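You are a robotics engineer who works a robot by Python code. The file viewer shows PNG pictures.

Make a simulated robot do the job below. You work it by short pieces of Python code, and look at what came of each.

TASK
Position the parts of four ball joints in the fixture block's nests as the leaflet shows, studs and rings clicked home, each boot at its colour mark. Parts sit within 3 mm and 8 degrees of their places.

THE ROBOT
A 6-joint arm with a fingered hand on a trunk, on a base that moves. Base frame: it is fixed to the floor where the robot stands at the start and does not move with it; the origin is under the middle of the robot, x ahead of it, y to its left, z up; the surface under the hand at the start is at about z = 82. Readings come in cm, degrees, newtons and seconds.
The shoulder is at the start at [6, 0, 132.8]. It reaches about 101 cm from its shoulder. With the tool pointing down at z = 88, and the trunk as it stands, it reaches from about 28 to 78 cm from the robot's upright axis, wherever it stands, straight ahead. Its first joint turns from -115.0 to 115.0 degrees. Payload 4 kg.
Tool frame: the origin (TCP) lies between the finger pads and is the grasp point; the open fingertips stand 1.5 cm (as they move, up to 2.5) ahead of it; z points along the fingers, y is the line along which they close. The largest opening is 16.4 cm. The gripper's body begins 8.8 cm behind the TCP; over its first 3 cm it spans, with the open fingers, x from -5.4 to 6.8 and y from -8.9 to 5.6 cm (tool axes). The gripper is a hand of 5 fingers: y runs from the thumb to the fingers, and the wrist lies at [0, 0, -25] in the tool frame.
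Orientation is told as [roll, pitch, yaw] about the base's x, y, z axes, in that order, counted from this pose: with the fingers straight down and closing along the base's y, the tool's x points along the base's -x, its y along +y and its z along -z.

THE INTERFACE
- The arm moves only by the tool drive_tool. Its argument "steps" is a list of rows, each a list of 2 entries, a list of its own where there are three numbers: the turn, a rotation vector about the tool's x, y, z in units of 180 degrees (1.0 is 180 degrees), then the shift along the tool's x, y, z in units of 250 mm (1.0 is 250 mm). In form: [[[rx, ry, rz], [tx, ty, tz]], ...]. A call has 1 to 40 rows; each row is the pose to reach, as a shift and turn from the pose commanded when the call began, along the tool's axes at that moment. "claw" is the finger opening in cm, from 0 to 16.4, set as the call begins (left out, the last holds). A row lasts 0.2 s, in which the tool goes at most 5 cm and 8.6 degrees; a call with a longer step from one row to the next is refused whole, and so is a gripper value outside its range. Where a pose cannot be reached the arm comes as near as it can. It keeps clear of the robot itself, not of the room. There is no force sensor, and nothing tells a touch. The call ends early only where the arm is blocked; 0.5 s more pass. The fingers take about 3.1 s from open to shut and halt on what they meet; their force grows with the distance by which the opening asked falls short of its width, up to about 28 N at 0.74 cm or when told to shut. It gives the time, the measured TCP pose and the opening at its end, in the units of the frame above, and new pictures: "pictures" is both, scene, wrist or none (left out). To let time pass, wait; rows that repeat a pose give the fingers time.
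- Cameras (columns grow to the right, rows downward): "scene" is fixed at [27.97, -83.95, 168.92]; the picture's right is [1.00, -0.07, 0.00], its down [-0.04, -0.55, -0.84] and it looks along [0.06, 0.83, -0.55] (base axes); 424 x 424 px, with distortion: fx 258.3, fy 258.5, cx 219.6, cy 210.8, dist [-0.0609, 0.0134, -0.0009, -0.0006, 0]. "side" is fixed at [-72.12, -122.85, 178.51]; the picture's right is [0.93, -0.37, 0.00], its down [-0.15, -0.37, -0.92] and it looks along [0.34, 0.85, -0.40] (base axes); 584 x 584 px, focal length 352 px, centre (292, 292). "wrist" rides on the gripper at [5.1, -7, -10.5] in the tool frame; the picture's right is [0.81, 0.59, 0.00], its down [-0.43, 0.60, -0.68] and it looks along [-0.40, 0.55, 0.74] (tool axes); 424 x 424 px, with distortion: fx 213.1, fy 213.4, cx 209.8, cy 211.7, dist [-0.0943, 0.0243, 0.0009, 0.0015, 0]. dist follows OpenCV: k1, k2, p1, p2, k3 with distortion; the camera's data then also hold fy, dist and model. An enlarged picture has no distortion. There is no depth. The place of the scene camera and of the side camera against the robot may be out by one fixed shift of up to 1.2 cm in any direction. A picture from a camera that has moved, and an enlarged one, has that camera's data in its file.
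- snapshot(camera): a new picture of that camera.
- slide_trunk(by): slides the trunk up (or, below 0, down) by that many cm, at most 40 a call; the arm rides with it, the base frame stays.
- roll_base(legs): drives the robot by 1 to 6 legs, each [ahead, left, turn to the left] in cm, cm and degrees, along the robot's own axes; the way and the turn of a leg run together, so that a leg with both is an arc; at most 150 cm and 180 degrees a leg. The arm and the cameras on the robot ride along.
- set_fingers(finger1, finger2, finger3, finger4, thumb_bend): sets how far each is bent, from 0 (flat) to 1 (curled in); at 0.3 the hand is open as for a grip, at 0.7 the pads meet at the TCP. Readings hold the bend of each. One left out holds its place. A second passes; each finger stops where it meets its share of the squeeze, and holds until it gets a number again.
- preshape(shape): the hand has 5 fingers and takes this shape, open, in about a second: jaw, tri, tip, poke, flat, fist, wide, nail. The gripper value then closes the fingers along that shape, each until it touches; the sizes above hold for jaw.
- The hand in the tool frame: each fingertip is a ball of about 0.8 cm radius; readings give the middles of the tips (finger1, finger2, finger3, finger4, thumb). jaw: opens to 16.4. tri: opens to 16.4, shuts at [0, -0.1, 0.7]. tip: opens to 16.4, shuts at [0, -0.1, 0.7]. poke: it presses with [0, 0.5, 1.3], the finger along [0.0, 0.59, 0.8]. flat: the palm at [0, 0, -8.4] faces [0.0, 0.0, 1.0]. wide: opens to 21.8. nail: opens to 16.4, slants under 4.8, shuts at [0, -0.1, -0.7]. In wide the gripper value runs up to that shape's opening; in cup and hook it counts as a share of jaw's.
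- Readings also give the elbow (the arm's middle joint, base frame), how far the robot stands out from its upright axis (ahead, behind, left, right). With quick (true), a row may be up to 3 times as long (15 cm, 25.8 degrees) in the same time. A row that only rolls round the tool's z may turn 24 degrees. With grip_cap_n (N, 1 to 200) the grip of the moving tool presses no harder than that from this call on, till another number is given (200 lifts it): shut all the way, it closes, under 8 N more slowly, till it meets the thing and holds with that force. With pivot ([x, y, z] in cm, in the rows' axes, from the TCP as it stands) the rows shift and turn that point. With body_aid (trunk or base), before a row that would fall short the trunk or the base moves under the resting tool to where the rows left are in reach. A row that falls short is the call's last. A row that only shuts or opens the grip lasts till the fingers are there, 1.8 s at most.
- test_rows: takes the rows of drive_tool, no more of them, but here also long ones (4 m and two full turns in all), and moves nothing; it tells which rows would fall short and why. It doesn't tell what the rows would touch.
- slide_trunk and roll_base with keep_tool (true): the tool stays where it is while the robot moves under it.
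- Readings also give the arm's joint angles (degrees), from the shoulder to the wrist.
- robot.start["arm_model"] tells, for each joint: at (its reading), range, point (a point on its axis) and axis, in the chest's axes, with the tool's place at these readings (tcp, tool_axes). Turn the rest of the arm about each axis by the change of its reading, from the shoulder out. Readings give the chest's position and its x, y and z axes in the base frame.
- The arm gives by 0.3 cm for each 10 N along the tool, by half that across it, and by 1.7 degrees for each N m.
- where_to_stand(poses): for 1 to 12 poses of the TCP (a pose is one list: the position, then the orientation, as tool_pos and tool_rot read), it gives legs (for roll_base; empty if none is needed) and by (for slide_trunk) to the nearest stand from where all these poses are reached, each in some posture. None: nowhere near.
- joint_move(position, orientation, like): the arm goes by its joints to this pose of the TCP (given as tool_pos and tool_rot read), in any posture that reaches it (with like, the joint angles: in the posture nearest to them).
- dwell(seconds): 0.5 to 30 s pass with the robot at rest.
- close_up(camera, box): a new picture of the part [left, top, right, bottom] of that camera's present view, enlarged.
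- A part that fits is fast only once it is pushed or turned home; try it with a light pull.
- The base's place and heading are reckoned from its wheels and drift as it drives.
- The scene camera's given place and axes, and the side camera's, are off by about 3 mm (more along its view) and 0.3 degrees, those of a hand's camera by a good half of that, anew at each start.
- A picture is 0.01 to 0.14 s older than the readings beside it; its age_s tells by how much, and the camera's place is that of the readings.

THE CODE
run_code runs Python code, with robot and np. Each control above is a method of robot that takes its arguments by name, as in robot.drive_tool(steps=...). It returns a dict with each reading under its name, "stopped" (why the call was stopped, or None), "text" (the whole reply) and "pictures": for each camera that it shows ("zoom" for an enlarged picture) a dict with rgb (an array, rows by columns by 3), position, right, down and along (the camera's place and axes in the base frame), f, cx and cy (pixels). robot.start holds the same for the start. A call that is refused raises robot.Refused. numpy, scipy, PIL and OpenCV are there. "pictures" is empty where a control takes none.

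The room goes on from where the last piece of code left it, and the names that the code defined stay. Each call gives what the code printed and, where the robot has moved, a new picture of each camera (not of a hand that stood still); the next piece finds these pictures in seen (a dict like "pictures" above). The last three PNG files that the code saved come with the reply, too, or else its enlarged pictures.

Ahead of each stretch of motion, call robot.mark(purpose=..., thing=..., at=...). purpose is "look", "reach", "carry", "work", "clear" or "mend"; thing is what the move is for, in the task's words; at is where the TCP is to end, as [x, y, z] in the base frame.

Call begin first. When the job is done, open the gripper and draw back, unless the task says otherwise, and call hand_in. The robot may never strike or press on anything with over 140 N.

Request:
begin()

```text
The code runs in /workdir/runs/start0.
t: 0.0
tool_pos: [44.41, -23.32, 112.56]
tool_rot: [0.0, 0.2, 0.0]
width: 16.4
shape: jaw
bend: [0.3, 0.3, 0.3, 0.3, 0.3]
fingertips: [[8.49, -2.79, 0.71], [5.33, 7.29, 0.67], [-5.33, 7.33, 0.68], [-8.52, -2.8, 0.71], [-0.03, -9.0, 0.74]]
joint angles: [31.3, 18.5, 0.0, 119.5, 0.0, 41.9, -121.3]
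elbow: [18.54, -7.58, 165.1]
trunk travel left (down, up): [-85.6, 13.4]
robot x, y, heading: [-0.28, -0.37, 0.2]
stands out: [54.1, 30.8, 30.8, 33.2]
chest position: [0.12, 0.03, 132.77]
chest axes: [[1.0, 0.0, -0.001], [0.0, 1.0, 0.0], [0.001, 0.0, 1.0]]
at 0 s; pictures: scene, wrist, side
```

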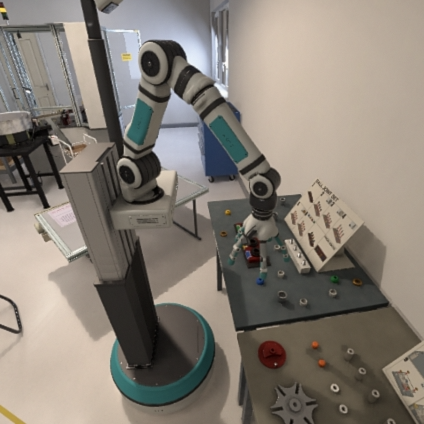

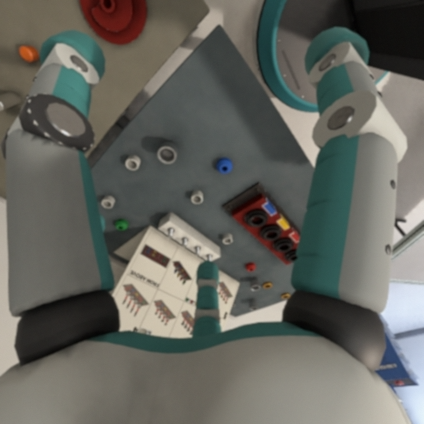

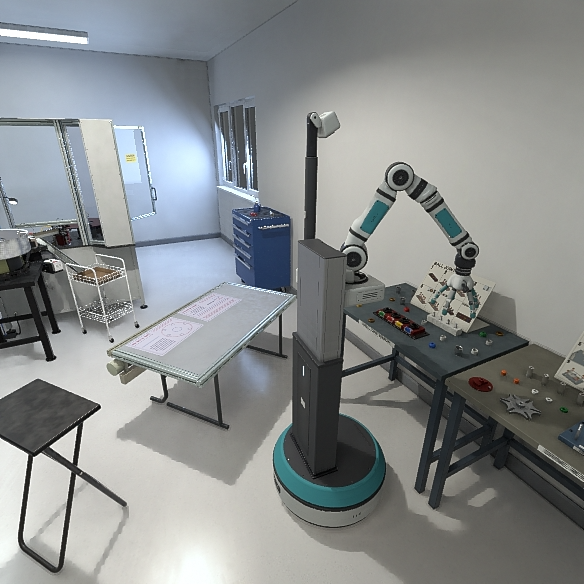

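```python
from PIL import Image
import cv2
print(robot.start.keys())
print(robot.start['arm_model'])
for k,v in robot.start['pictures'].items(): print(k,{a:b for a,b in v.items() if a!='rgb'})
def save(p,name): Image.fromarray(p['rgb']).save(name)
r=robot.close_up(camera='scene',box=[280,175,370,275]); save(r['pictures']['zoom'],'a.png'); print(r['pictures']['zoom']['rgb'].shape)
r=robot.close_up(camera='scene',box=[205,190,395,335]); save(r['pictures']['zoom'],'b.png')
r=robot.close_up(camera='wrist',box=[100,220,250,350]); save(r['pictures']['zoom'],'c.png')
print({a:b for a,b in r['pictures']['zoom'].items() if a!='rgb'})
```

```text
dict_keys(['stopped', 'text', 't', 'tool_pos', 'tool_rot', 'width', 'shape', 'bend', 'fingertips', 'joint angles', 'elbow', 'trunk travel left (down, up)', 'robot x, y, heading', 'stands out', 'chest position', 'chest axes', 'pictures', 'arm_model'])
{'at': [31.33, 18.53, 0.0, 119.53, -0.01, 41.94, -121.33], 'range': [[-112.0, 112.0], [-18.0, 155.0], [0.0, 0.0], [2.0, 147.0], [-164.0, 164.0], [-81.0, 81.0], [-172.0, 172.0]], 'point': [[5.88, 0.0, -9.96], [5.87, 0.0, 0.04], [8.73, -1.75, 10.08], [18.56, -7.75, 32.26], [28.43, -13.76, 25.25], [44.15, -23.31, 4.82], [44.15, -23.31, -2.18]], 'axis': [[0.001, 0.0, -1.0], [0.52, 0.8542, 0.0005], [0.0, 0.0, 0.0], [0.52, 0.8542, 0.0005], [0.5717, -0.3475, -0.7432], [0.5198, 0.8543, 0.0004], [0.001, -0.0001, -1.0]], 'slides': [False, False, False, False, False, False, False], 'tcp': [44.17, -23.31, -20.18], 'tool_axes': [[-1.0, -0.0001, -0.001], [-0.0001, 1.0, -0.0001], [0.001, -0.0001, -1.0]]}
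scene {'position': array([ 27.97, -83.95, 168.92]), 'right': array([ 0.9977, -0.0685,  0.    ]), 'down': array([-0.0376, -0.5473, -0.8361]), 'along': array([ 0.0573,  0.8341, -0.5486]), 'f': 258.3, 'cx': 219.6, 'cy': 210.8, 'fy': 258.5, 'dist': array([-0.0609,  0.0134, -0.0009, -0.0006,  0.    ]), 'model': 'radial', 'age_s': 0.035}
wrist {'position': array([ 39.37, -30.27, 123.  ]), 'right': array([-8.093e-01,  5.875e-01,  8.000e-04]), 'down': array([0.4335, 0.5962, 0.6757]), 'along': array([ 0.3965,  0.5472, -0.7372]), 'f': 213.1, 'cx': 209.8, 'cy': 211.7, 'fy': 213.4, 'dist': array([-0.0943,  0.0243,  0.0009,  0.0015,  0.    ]), 'model': 'radial', 'age_s': 0.026}
side {'position': array([ -72.12, -122.85,  178.51]), 'right': array([ 0.9288, -0.3707,  0.    ]), 'down': array([-0.1495, -0.3746, -0.915 ]), 'along': array([ 0.3392,  0.8498, -0.4034]), 'f': 351.9, 'cx': 292.0, 'cy': 292.0, 'age_s': 0.045}
(424, 424, 3)
{'position': array([ 39.37, -30.27, 123.  ]), 'right': array([-8.093e-01,  5.875e-01,  8.000e-04]), 'down': array([0.4335, 0.5962, 0.6757]), 'along': array([ 0.3965,  0.5472, -0.7372]), 'f': 570.0, 'cx': 312.6, 'cy': 4.7, 'age_s': 0.026}
at 0 s; pictures: a.png, b.png, c.png
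```

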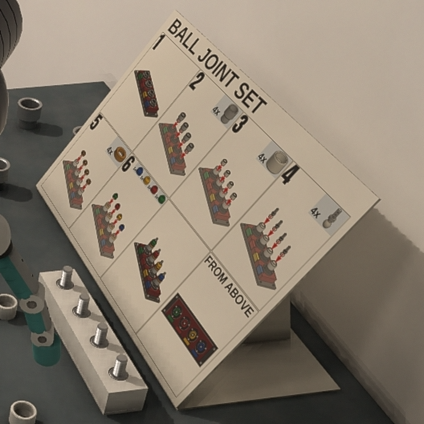

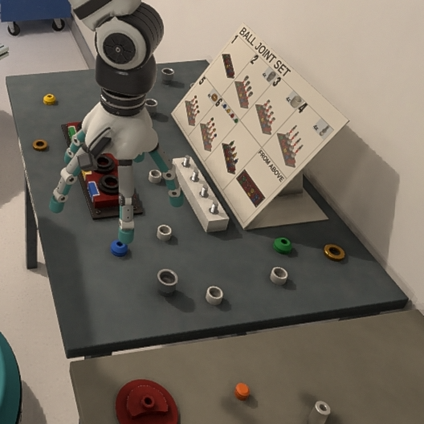

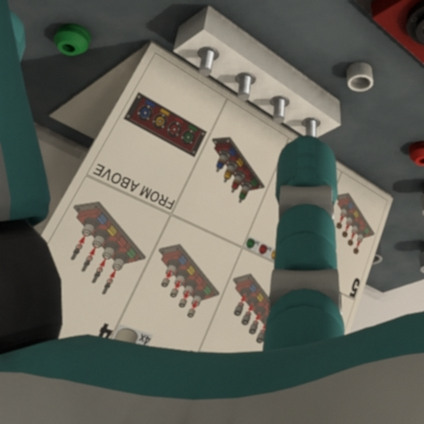

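```python
def zoom(cam,box,name=None,scale=2):
    r=robot.close_up(camera=cam,box=box); p=r['pictures']['zoom']
    if name:
        im=Image.fromarray(p['rgb']); im=im.resize((im.width*scale,im.height*scale),Image.BICUBIC); im.save(name)
    return p
zoom('side',[405,255,505,355],'a.png',2)
zoom('scene',[300,180,365,245],'b.png',2)
zoom('scene',[283,200,348,265],'c.png',2)
```

```text
at 0 s; pictures: a.png, b.png, c.png
```

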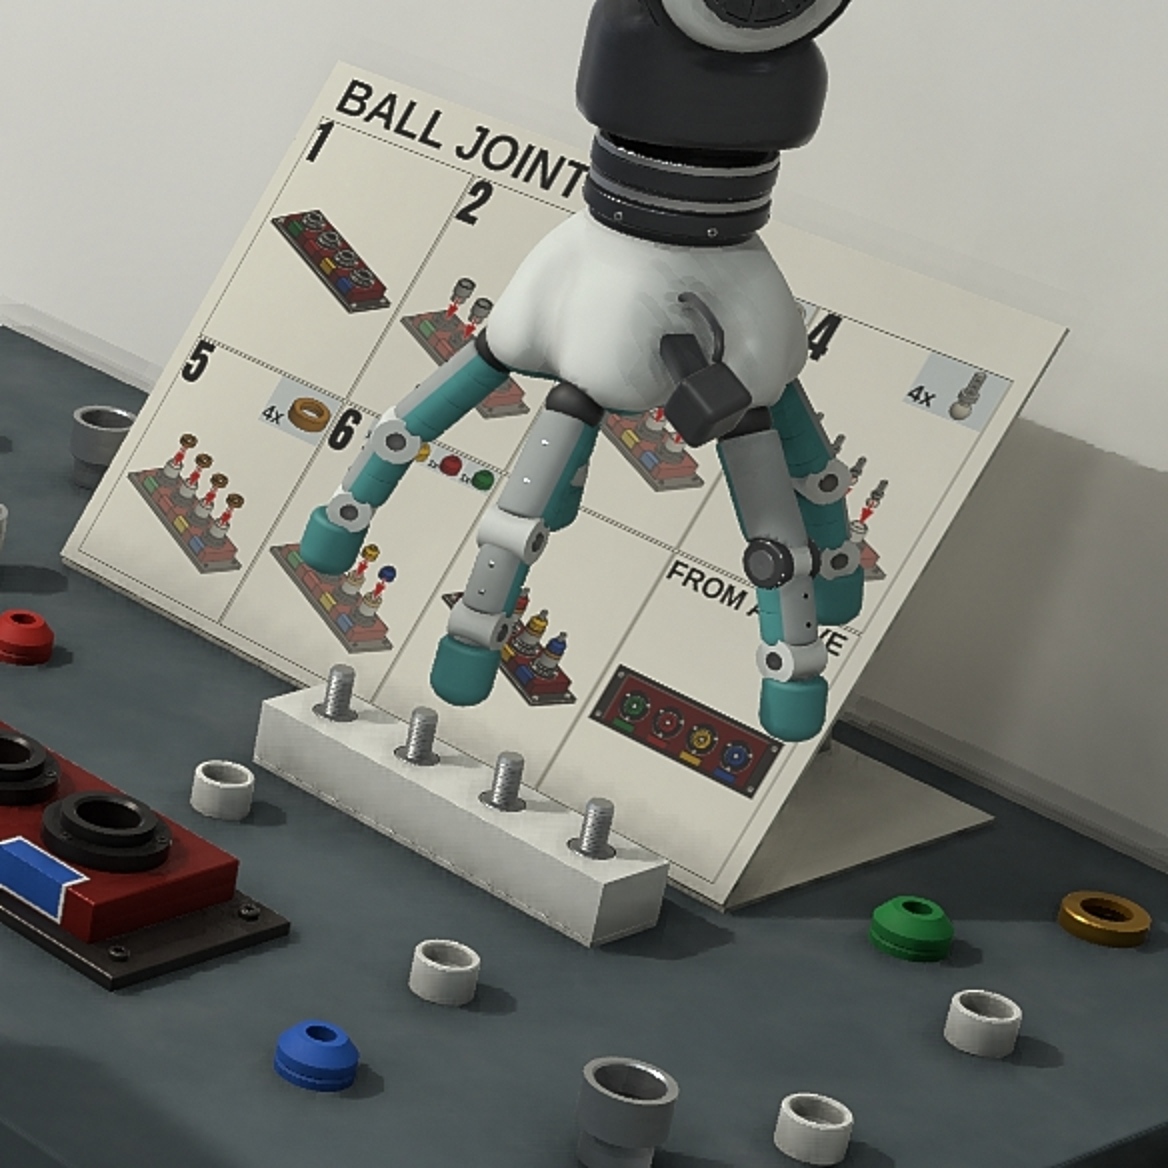

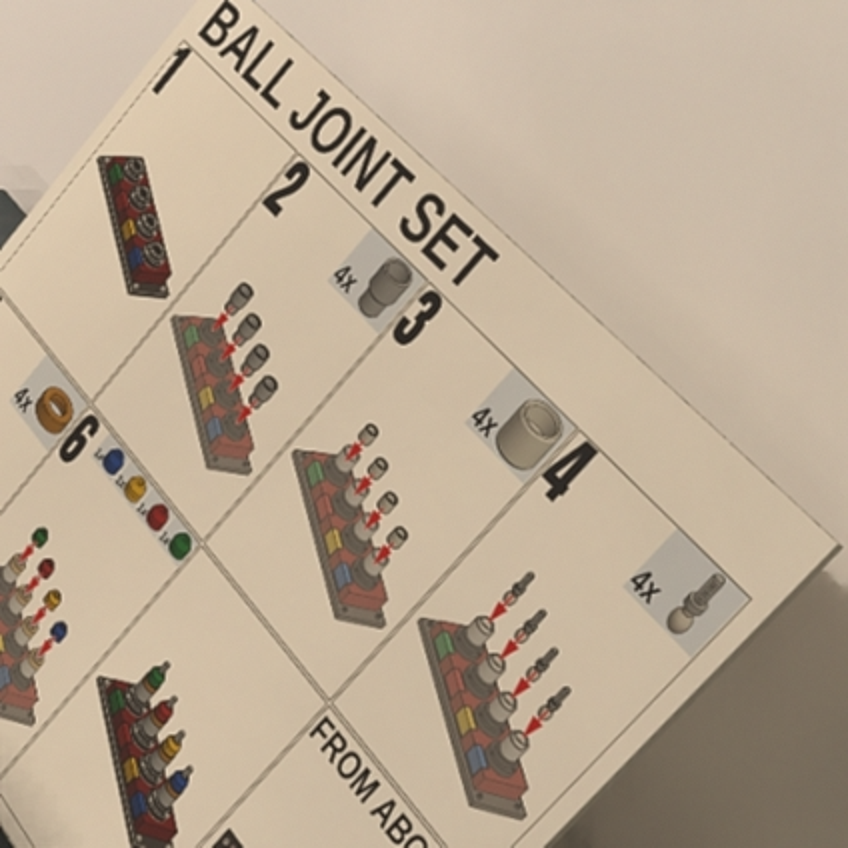

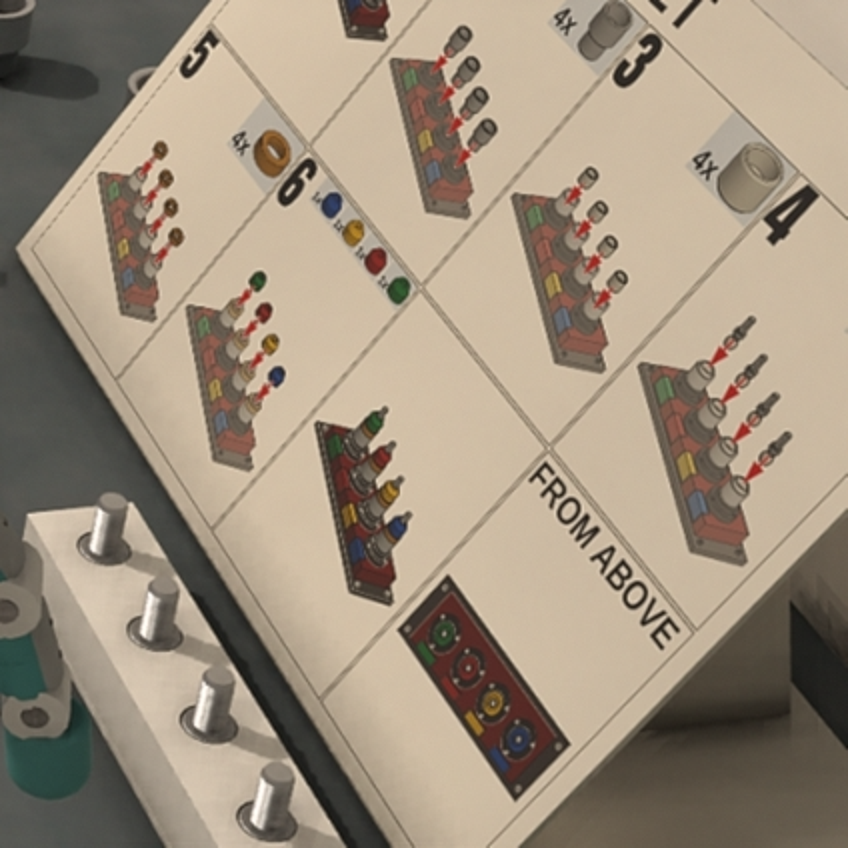

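```python
zoom('side',[355,280,455,380],'a.png',2)
zoom('wrist',[200,160,330,320],'b.png',2)
zoom('wrist',[85,115,255,275],'c.png',2)
```

```text
at 0 s; pictures: a.png, b.png, c.png
```

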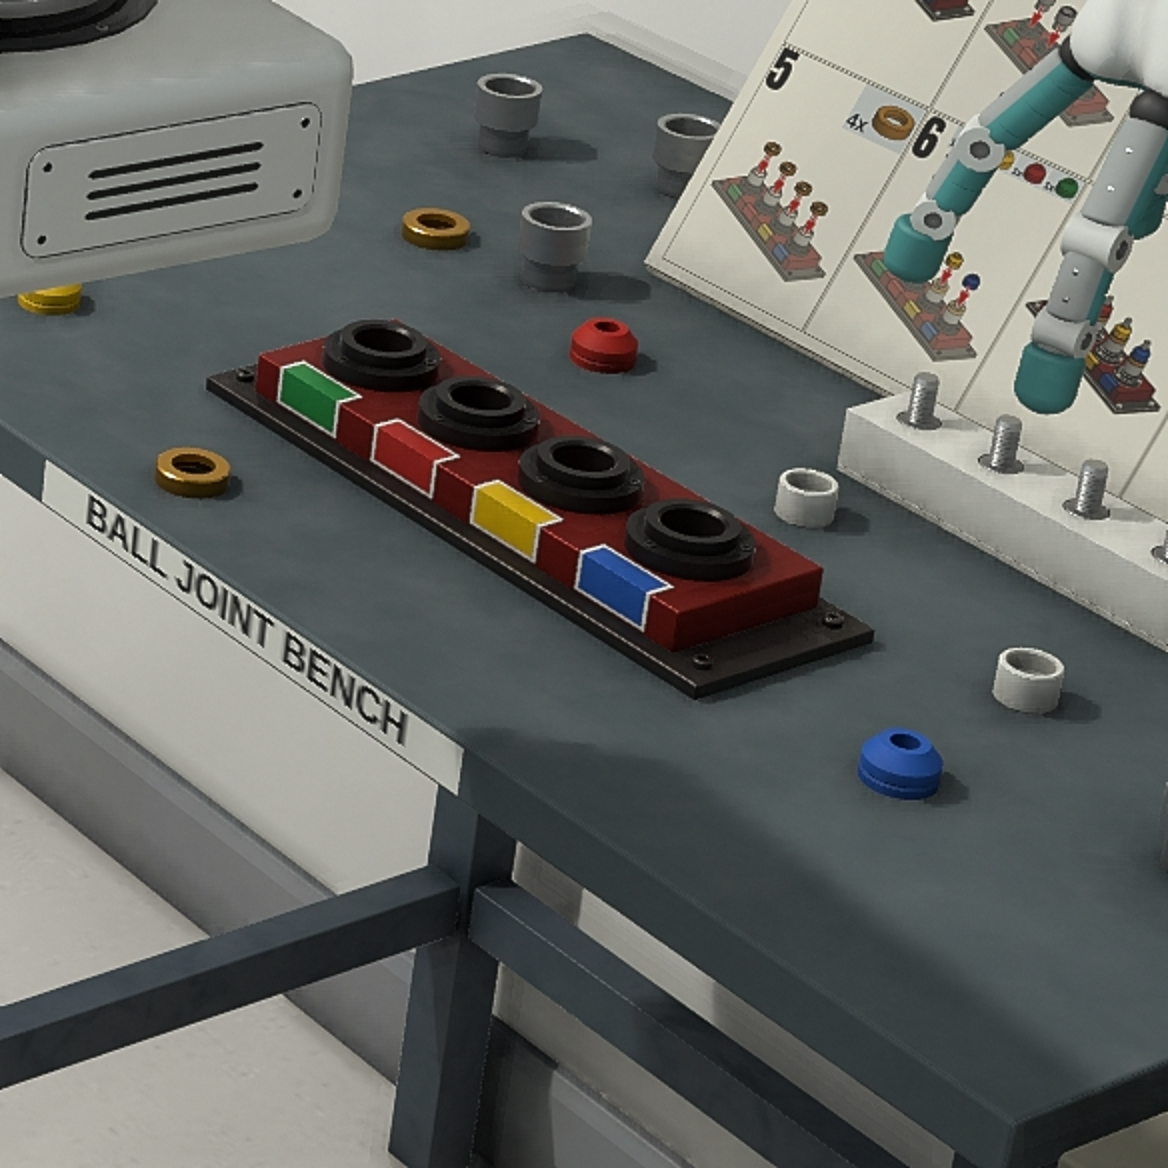

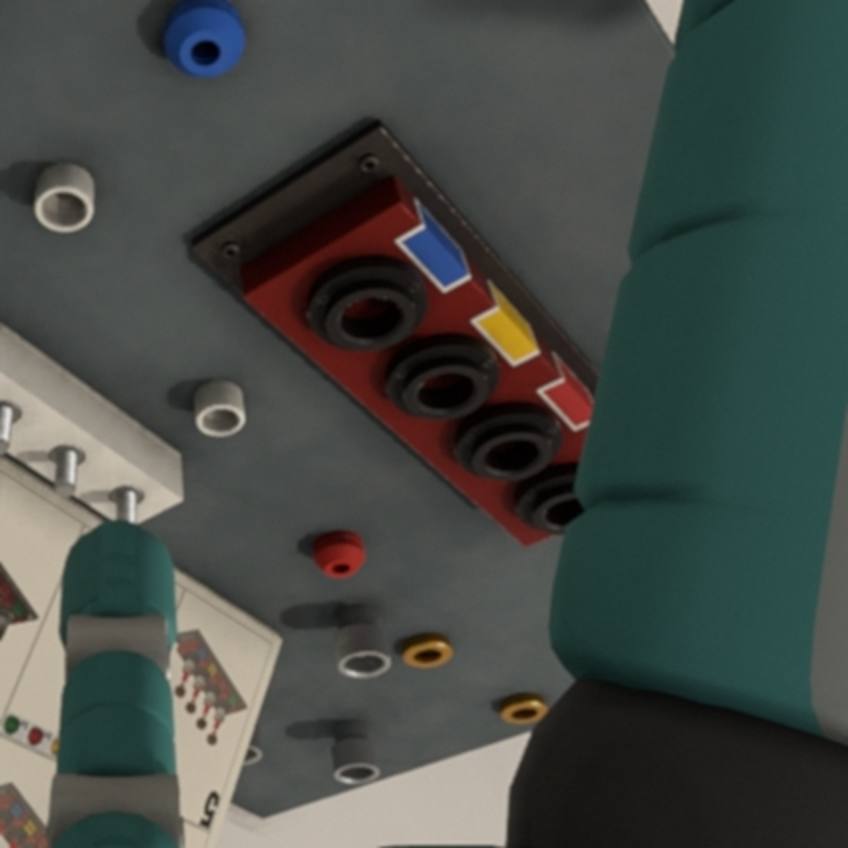

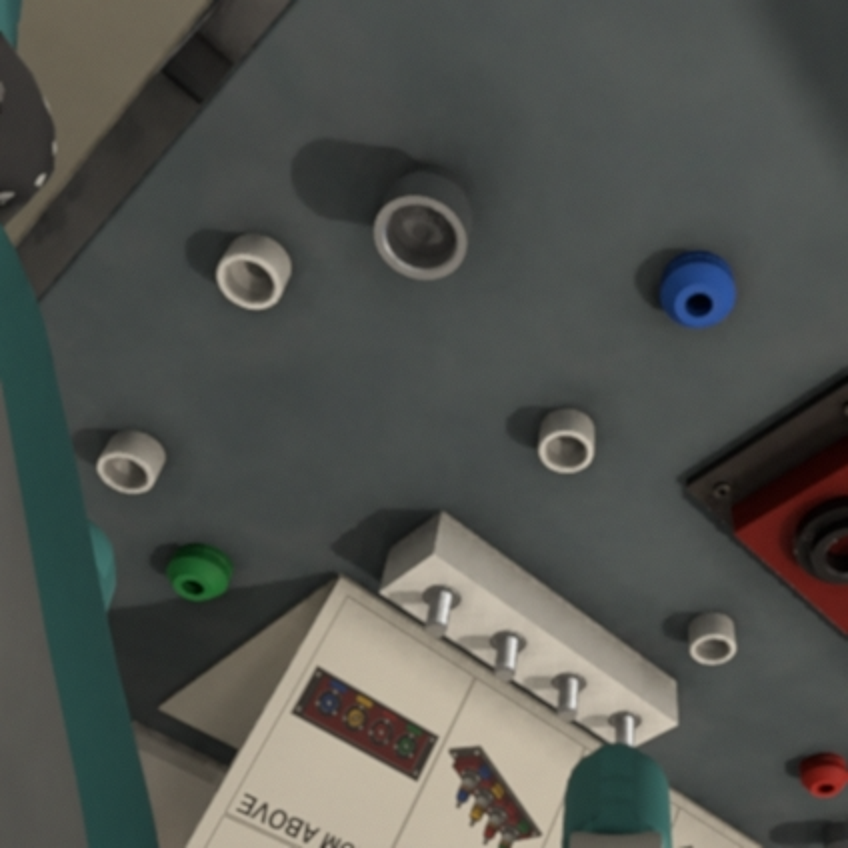

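```python
zoom('scene',[205,190,295,280],'a.png',2)
zoom('scene',[250,245,375,335],'b.png',2)
zoom('side',[440,295,540,395],'c.png',2)
```

```text
at 0 s; pictures: a.png, b.png, c.png
```

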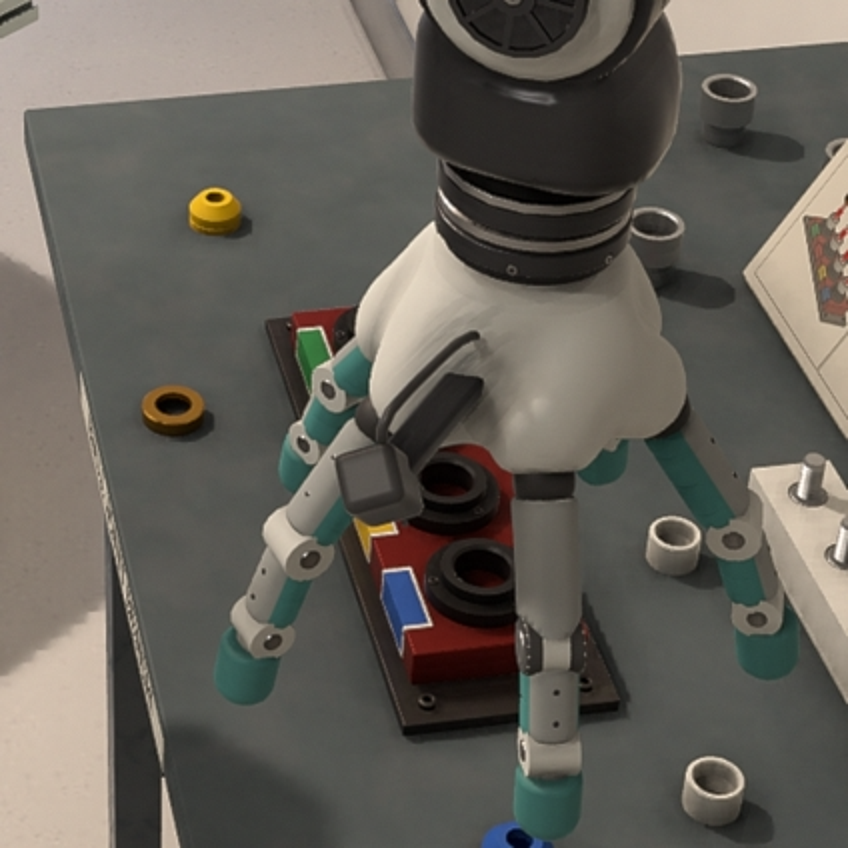

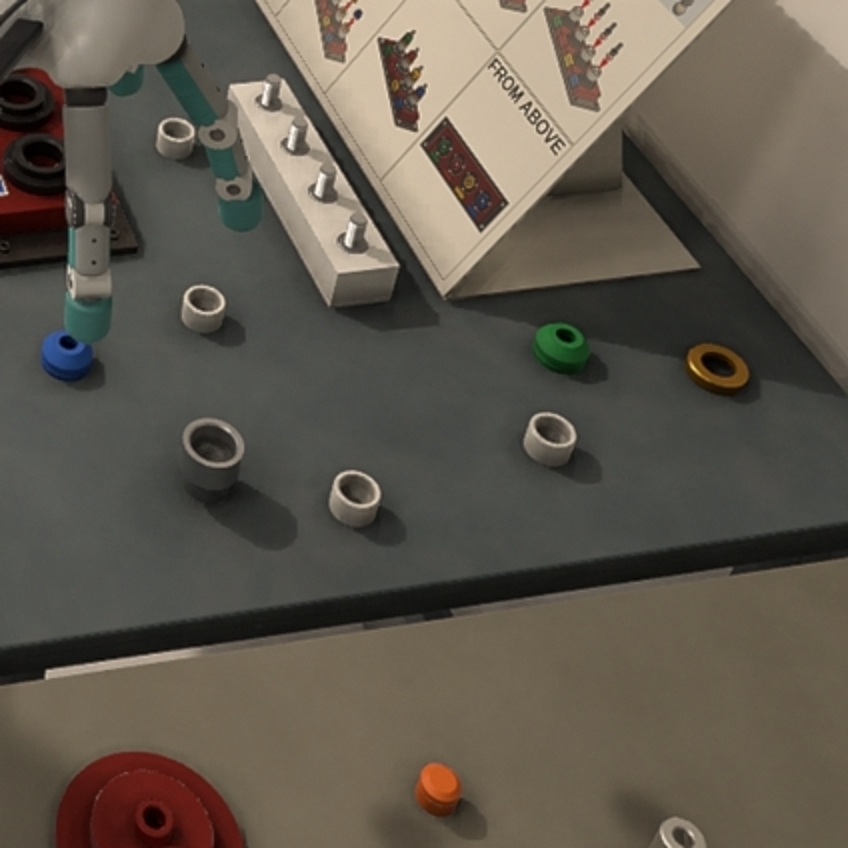

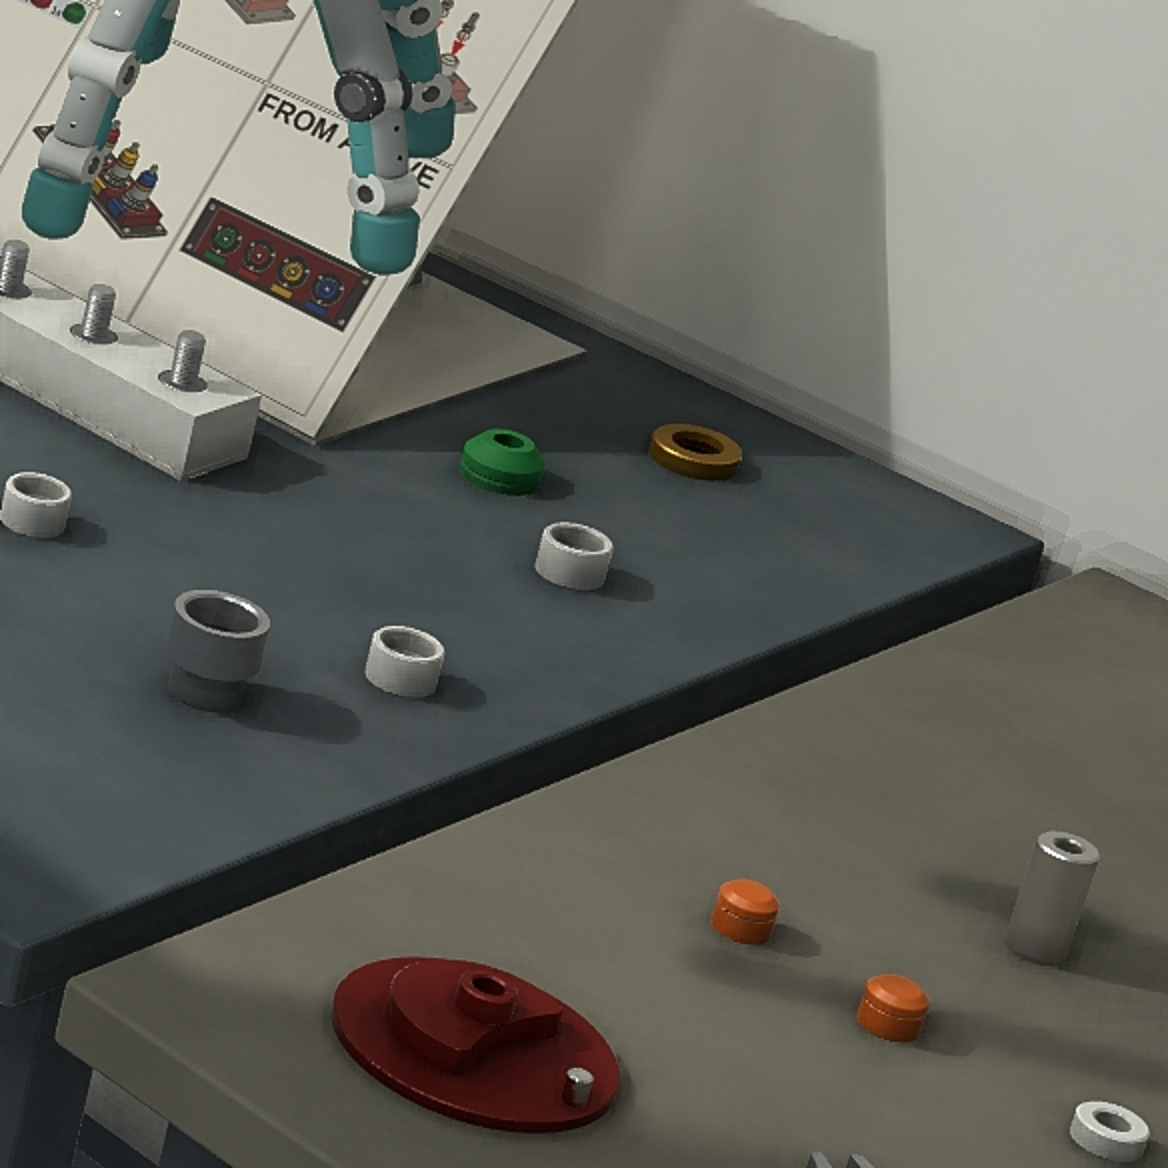

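```python
from scipy.spatial.transform import Rotation as Rot
from scipy.optimize import least_squares
def ray(p,u,v):
    x=(u-p['cx'])/p['f']; y=(v-p['cy'])/p.get('fy',p['f'])
    if 'dist' in p and p['dist'] is not None:
        K=np.array([[p['f'],0,p['cx']],[0,p.get('fy',p['f']),p['cy']],[0,0,1.]])
        x,y=cv2.undistortPoints(np.array([[[u,v]]],float),K,np.array(p['dist'],float))[0,0]
    d=x*np.array(p['right'])+y*np.array(p['down'])+np.array(p['along'])
    return np.array(p['position'],float),d/np.linalg.norm(d)
def proj(p,X):
    X=np.asarray(X,float)-p['position']
    z=X@p['along']; x=X@p['right']/z; y=X@p['down']/z
    if 'dist' in p and p['dist'] is not None:
        k1,k2,p1,p2,k3=p['dist']; r2=x*x+y*y; g=1+k1*r2+k2*r2*r2+k3*r2**3
        x,y=x*g+2*p1*x*y+p2*(r2+2*x*x), y*g+p1*(r2+2*y*y)+2*p2*x*y
    return np.stack([p['f']*x+p['cx'],p.get('fy',p['f'])*y+p['cy']],-1)
def onz(p,u,v,z):
    o,d=ray(p,u,v); return o+d*(z-o[2])/d[2]
def tri(rays):
    A=np.zeros((3,3));b=np.zeros(3)
    for o,d in rays:
        M=np.eye(3)-np.outer(d,d);A+=M;b+=M@o
    X=np.linalg.solve(A,b)
    return X,[round(float(np.linalg.norm(np.cross(X-o,d))),2) for o,d in rays]
np.set_printoptions(precision=2,suppress=True,linewidth=160)
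sA=zoom('scene',[205,190,295,280]); sB=zoom('scene',[250,245,375,335]); dA=zoom('side',[355,280,455,380]); dB=zoom('side',[440,295,540,395]); dC=zoom('side',[405,255,505,355])
wA=zoom('wrist',[200,160,330,320]); wB=zoom('wrist',[85,115,255,275])
obs={
'H1':[(sB,213,443),(dB,222,612),(wB,421,237)],
'H2':[(sA,657,224),(dA,556,216),(wA,365,663)],
'H3':[(sA,728,88),(dA,509,87),(wA,357,773)],
'H4':[(dA,690,127),(wA,240,754)],
'S1':[(sB,355,488),(dB,408,643),(wB,251,280)],
'S2':[(sB,551,429),(dB,577,539),(wB,127,469)],
'S3':[(sB,204,299),(dB,38,489),(wB,566,450),(wA,64,208)],
'S4':[(sA,673,533),(dA,807,483),(wB,713,647),(wA,220,417)],
'R1':[(sA,173,403),(dA,192,464)],
'R2':[(dA,436,221),(wA,428,655)],
'R4':[(sB,718,365),(dB,696,443)],
'Bb':[(sB,68,343),(dA,905,741),(wA,205,52),(wB,699,303)],
'Bg':[(sB,565,335),(dB,507,440),(wB,192,587)],
'Br':[(dA,606,327),(wA,341,568)],
'By':[(sA,215,197)],
'N1':[(sA,478,568),(dA,693,520),(wA,368,317)],
'N2':[(sA,447,477),(dA,582,457),(wA,443,389)],
'N3':[(dA,481,397),(wA,512,456)],
'N4':[(dA,382,337)],
'T1':[(sB,358,218),(dC,599,805),(wB,436,630)],
'T2':[(sB,327,169),(dC,510,758),(wB,505,673)],
'T3':[(sB,299,123),(dC,424,712),(wB,567,711)],
'T4':[(sB,273,79),(dC,341,669)],
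'plate_a':[(sA,404,727),(dA,696,688),(wA,379,125)],
'plate_b':[(sA,620,703),(dA,874,630),(wA,191,246)],
}
for k,l in obs.items():
    rs=[ray(p,(u+.5)/2-.5,(v+.5)/2-.5) for p,u,v in l]
    if len(rs)>1: print(k,*tri(rs))
    else: print(k,onz(l[0][0],l[0][1]/2,l[0][2]/2,84))
print('R3',onz(wA,524/2,712/2,83))
```

```text
H1 [ 57.27 -18.76  85.23] [0.23, 0.88, 0.66]
H2 [69.57 40.8  83.57] [0.31, 0.26, 0.06]
H3 [78.71 56.92 83.66] [0.27, 0.13, 0.22]
H4 [85.85 49.63 82.98] [0.03, 0.03]
S1 [ 65.55 -21.14  83.33] [0.26, 0.91, 0.66]
S2 [ 79.15 -17.74  83.39] [0.38, 0.99, 0.64]
S3 [61.02 -5.05 82.53] [0.07, 0.91, 0.48, 0.47]
S4 [64.02 13.38 81.66] [0.14, 0.67, 0.34, 0.39]
R1 [37.7  27.61 81.14] [0.24, 0.24]
R2 [67.17 47.91 80.77] [0.1, 0.1]
R4 [ 94.82 -10.61  80.49] [0.56, 0.56]
Bb [50.82 -8.35 82.68] [0.08, 0.87, 0.43, 0.42]
Bg [ 83.67 -10.14  83.23] [0.33, 1.04, 0.73]
Br [66.35 32.13 81.43] [0.2, 0.2]
By [41.84 44.59 84.  ]
N1 [51.94  7.95 84.91] [0.15, 0.56, 0.47]
N2 [51.58 15.62 84.51] [0.11, 0.48, 0.39]
N3 [50.74 22.62 84.81] [0.22, 0.22]
N4 [51.43 31.65 84.  ]
T1 [72.39 -1.49 86.22] [0.13, 0.78, 0.72]
T2 [72.05  3.77 86.03] [0.17, 0.69, 0.65]
T3 [71.72  9.03 85.85] [0.17, 0.68, 0.62]
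T4 [71.39 14.81 85.59] [0.35, 0.35]
plate_a [46.97  0.74 81.07] [0.14, 0.61, 0.5]
plate_b [58.22  1.9  80.94] [0.17, 0.71, 0.54]
R3 [63.44 56.6  83.  ]
at 0 s; pictures: 018_zoom.png, 019_zoom.png, 020_zoom.png
```

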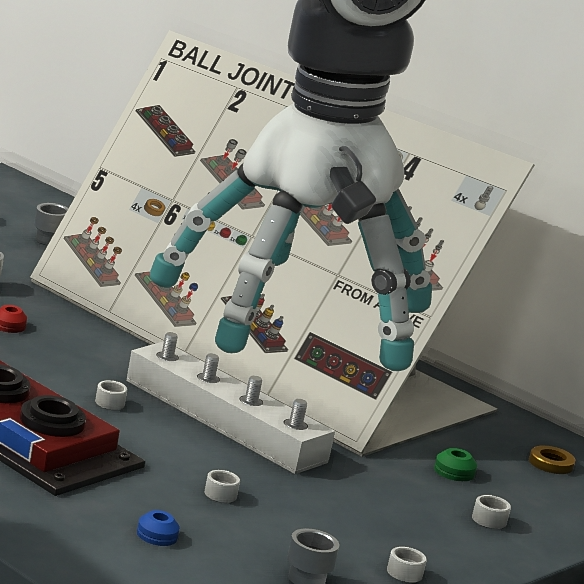

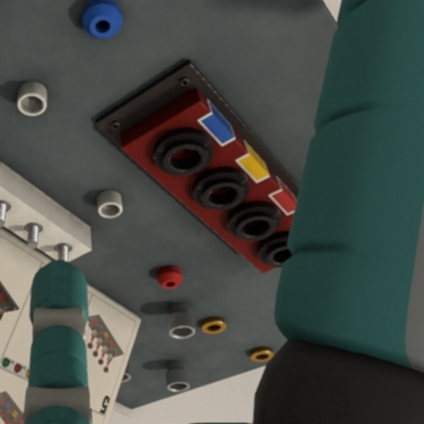

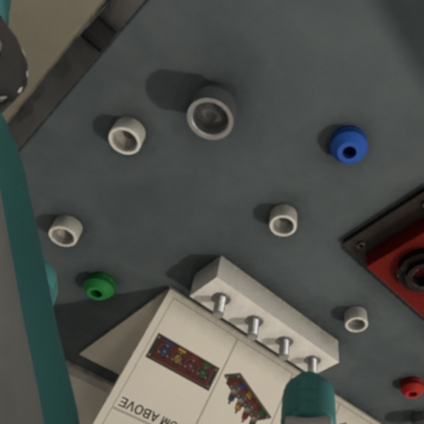

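```python
base={k:robot.snapshot(camera=k)['pictures'][k] for k in ['scene','side','wrist']}
def zat(cam,X,half_cm,p0=None,minbox=None):
    p0=p0 or base[cam]
    uv=proj(p0,X); d=np.linalg.norm(np.asarray(X)-p0['position']); W=p0['rgb'].shape[0]
    h=max(half_cm*p0['f']/d,minbox or 4)
    h=min(h,W/2)
    c=np.clip(uv,h,W-h)
    return robot.close_up(camera=cam,box=[float(c[0]-h),float(c[1]-h),float(c[0]+h),float(c[1]+h)])['pictures']['zoom']
def sheet(ims,name,cols=3,size=400):
    rows=(len(ims)+cols-1)//cols
    S=Image.new('RGB',(cols*size,rows*size))
    for i,a in enumerate(ims):
        if isinstance(a,dict): a=a['rgb']
        S.paste(Image.fromarray(a).resize((size,size),Image.BICUBIC),((i%cols)*size,(i//cols)*size))
    S.save(name)
P0={k:tri([ray(p,u/2,v/2) for p,u,v in l])[0] for k,l in obs.items() if len(l)>1}
ims=[zat(c,P0[k]-[0,0,1],4.5) for k in ['H1','S1','Bg'] for c in ['side','scene','wrist']]
sheet(ims,'a.png'); print([(p['f'],p['cx'],p['cy']) for p in ims])
ims=[zat(c,P0[k]-[0,0,1],4.5) for k in ['R4','N1','T1'] for c in ['side','scene','wrist']]
sheet(ims,'b.png')
ims=[zat('side',[44.4,-23.3,112.6],14),zat('scene',[44.4,-23.3,112.6],14),zoom('side',[330,330,500,500]),zoom('scene',[150,230,330,410])]
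sheet(ims,'c.png',2,600)
```

```text
[(5630.9, -2404.0, -631.2), (3736.4, -693.3, -1029.9), (2014.4, 587.2, 769.0), (5630.9, -2660.8, -668.8), (3736.4, -1005.5, -1129.5), (2189.5, 980.6, 729.5), (5630.9, -2799.2, -387.2), (3736.4, -1470.6, -787.1), (2837.2, 1378.2, 33.3)]
at 0 s; pictures: a.png, b.png, c.png
```

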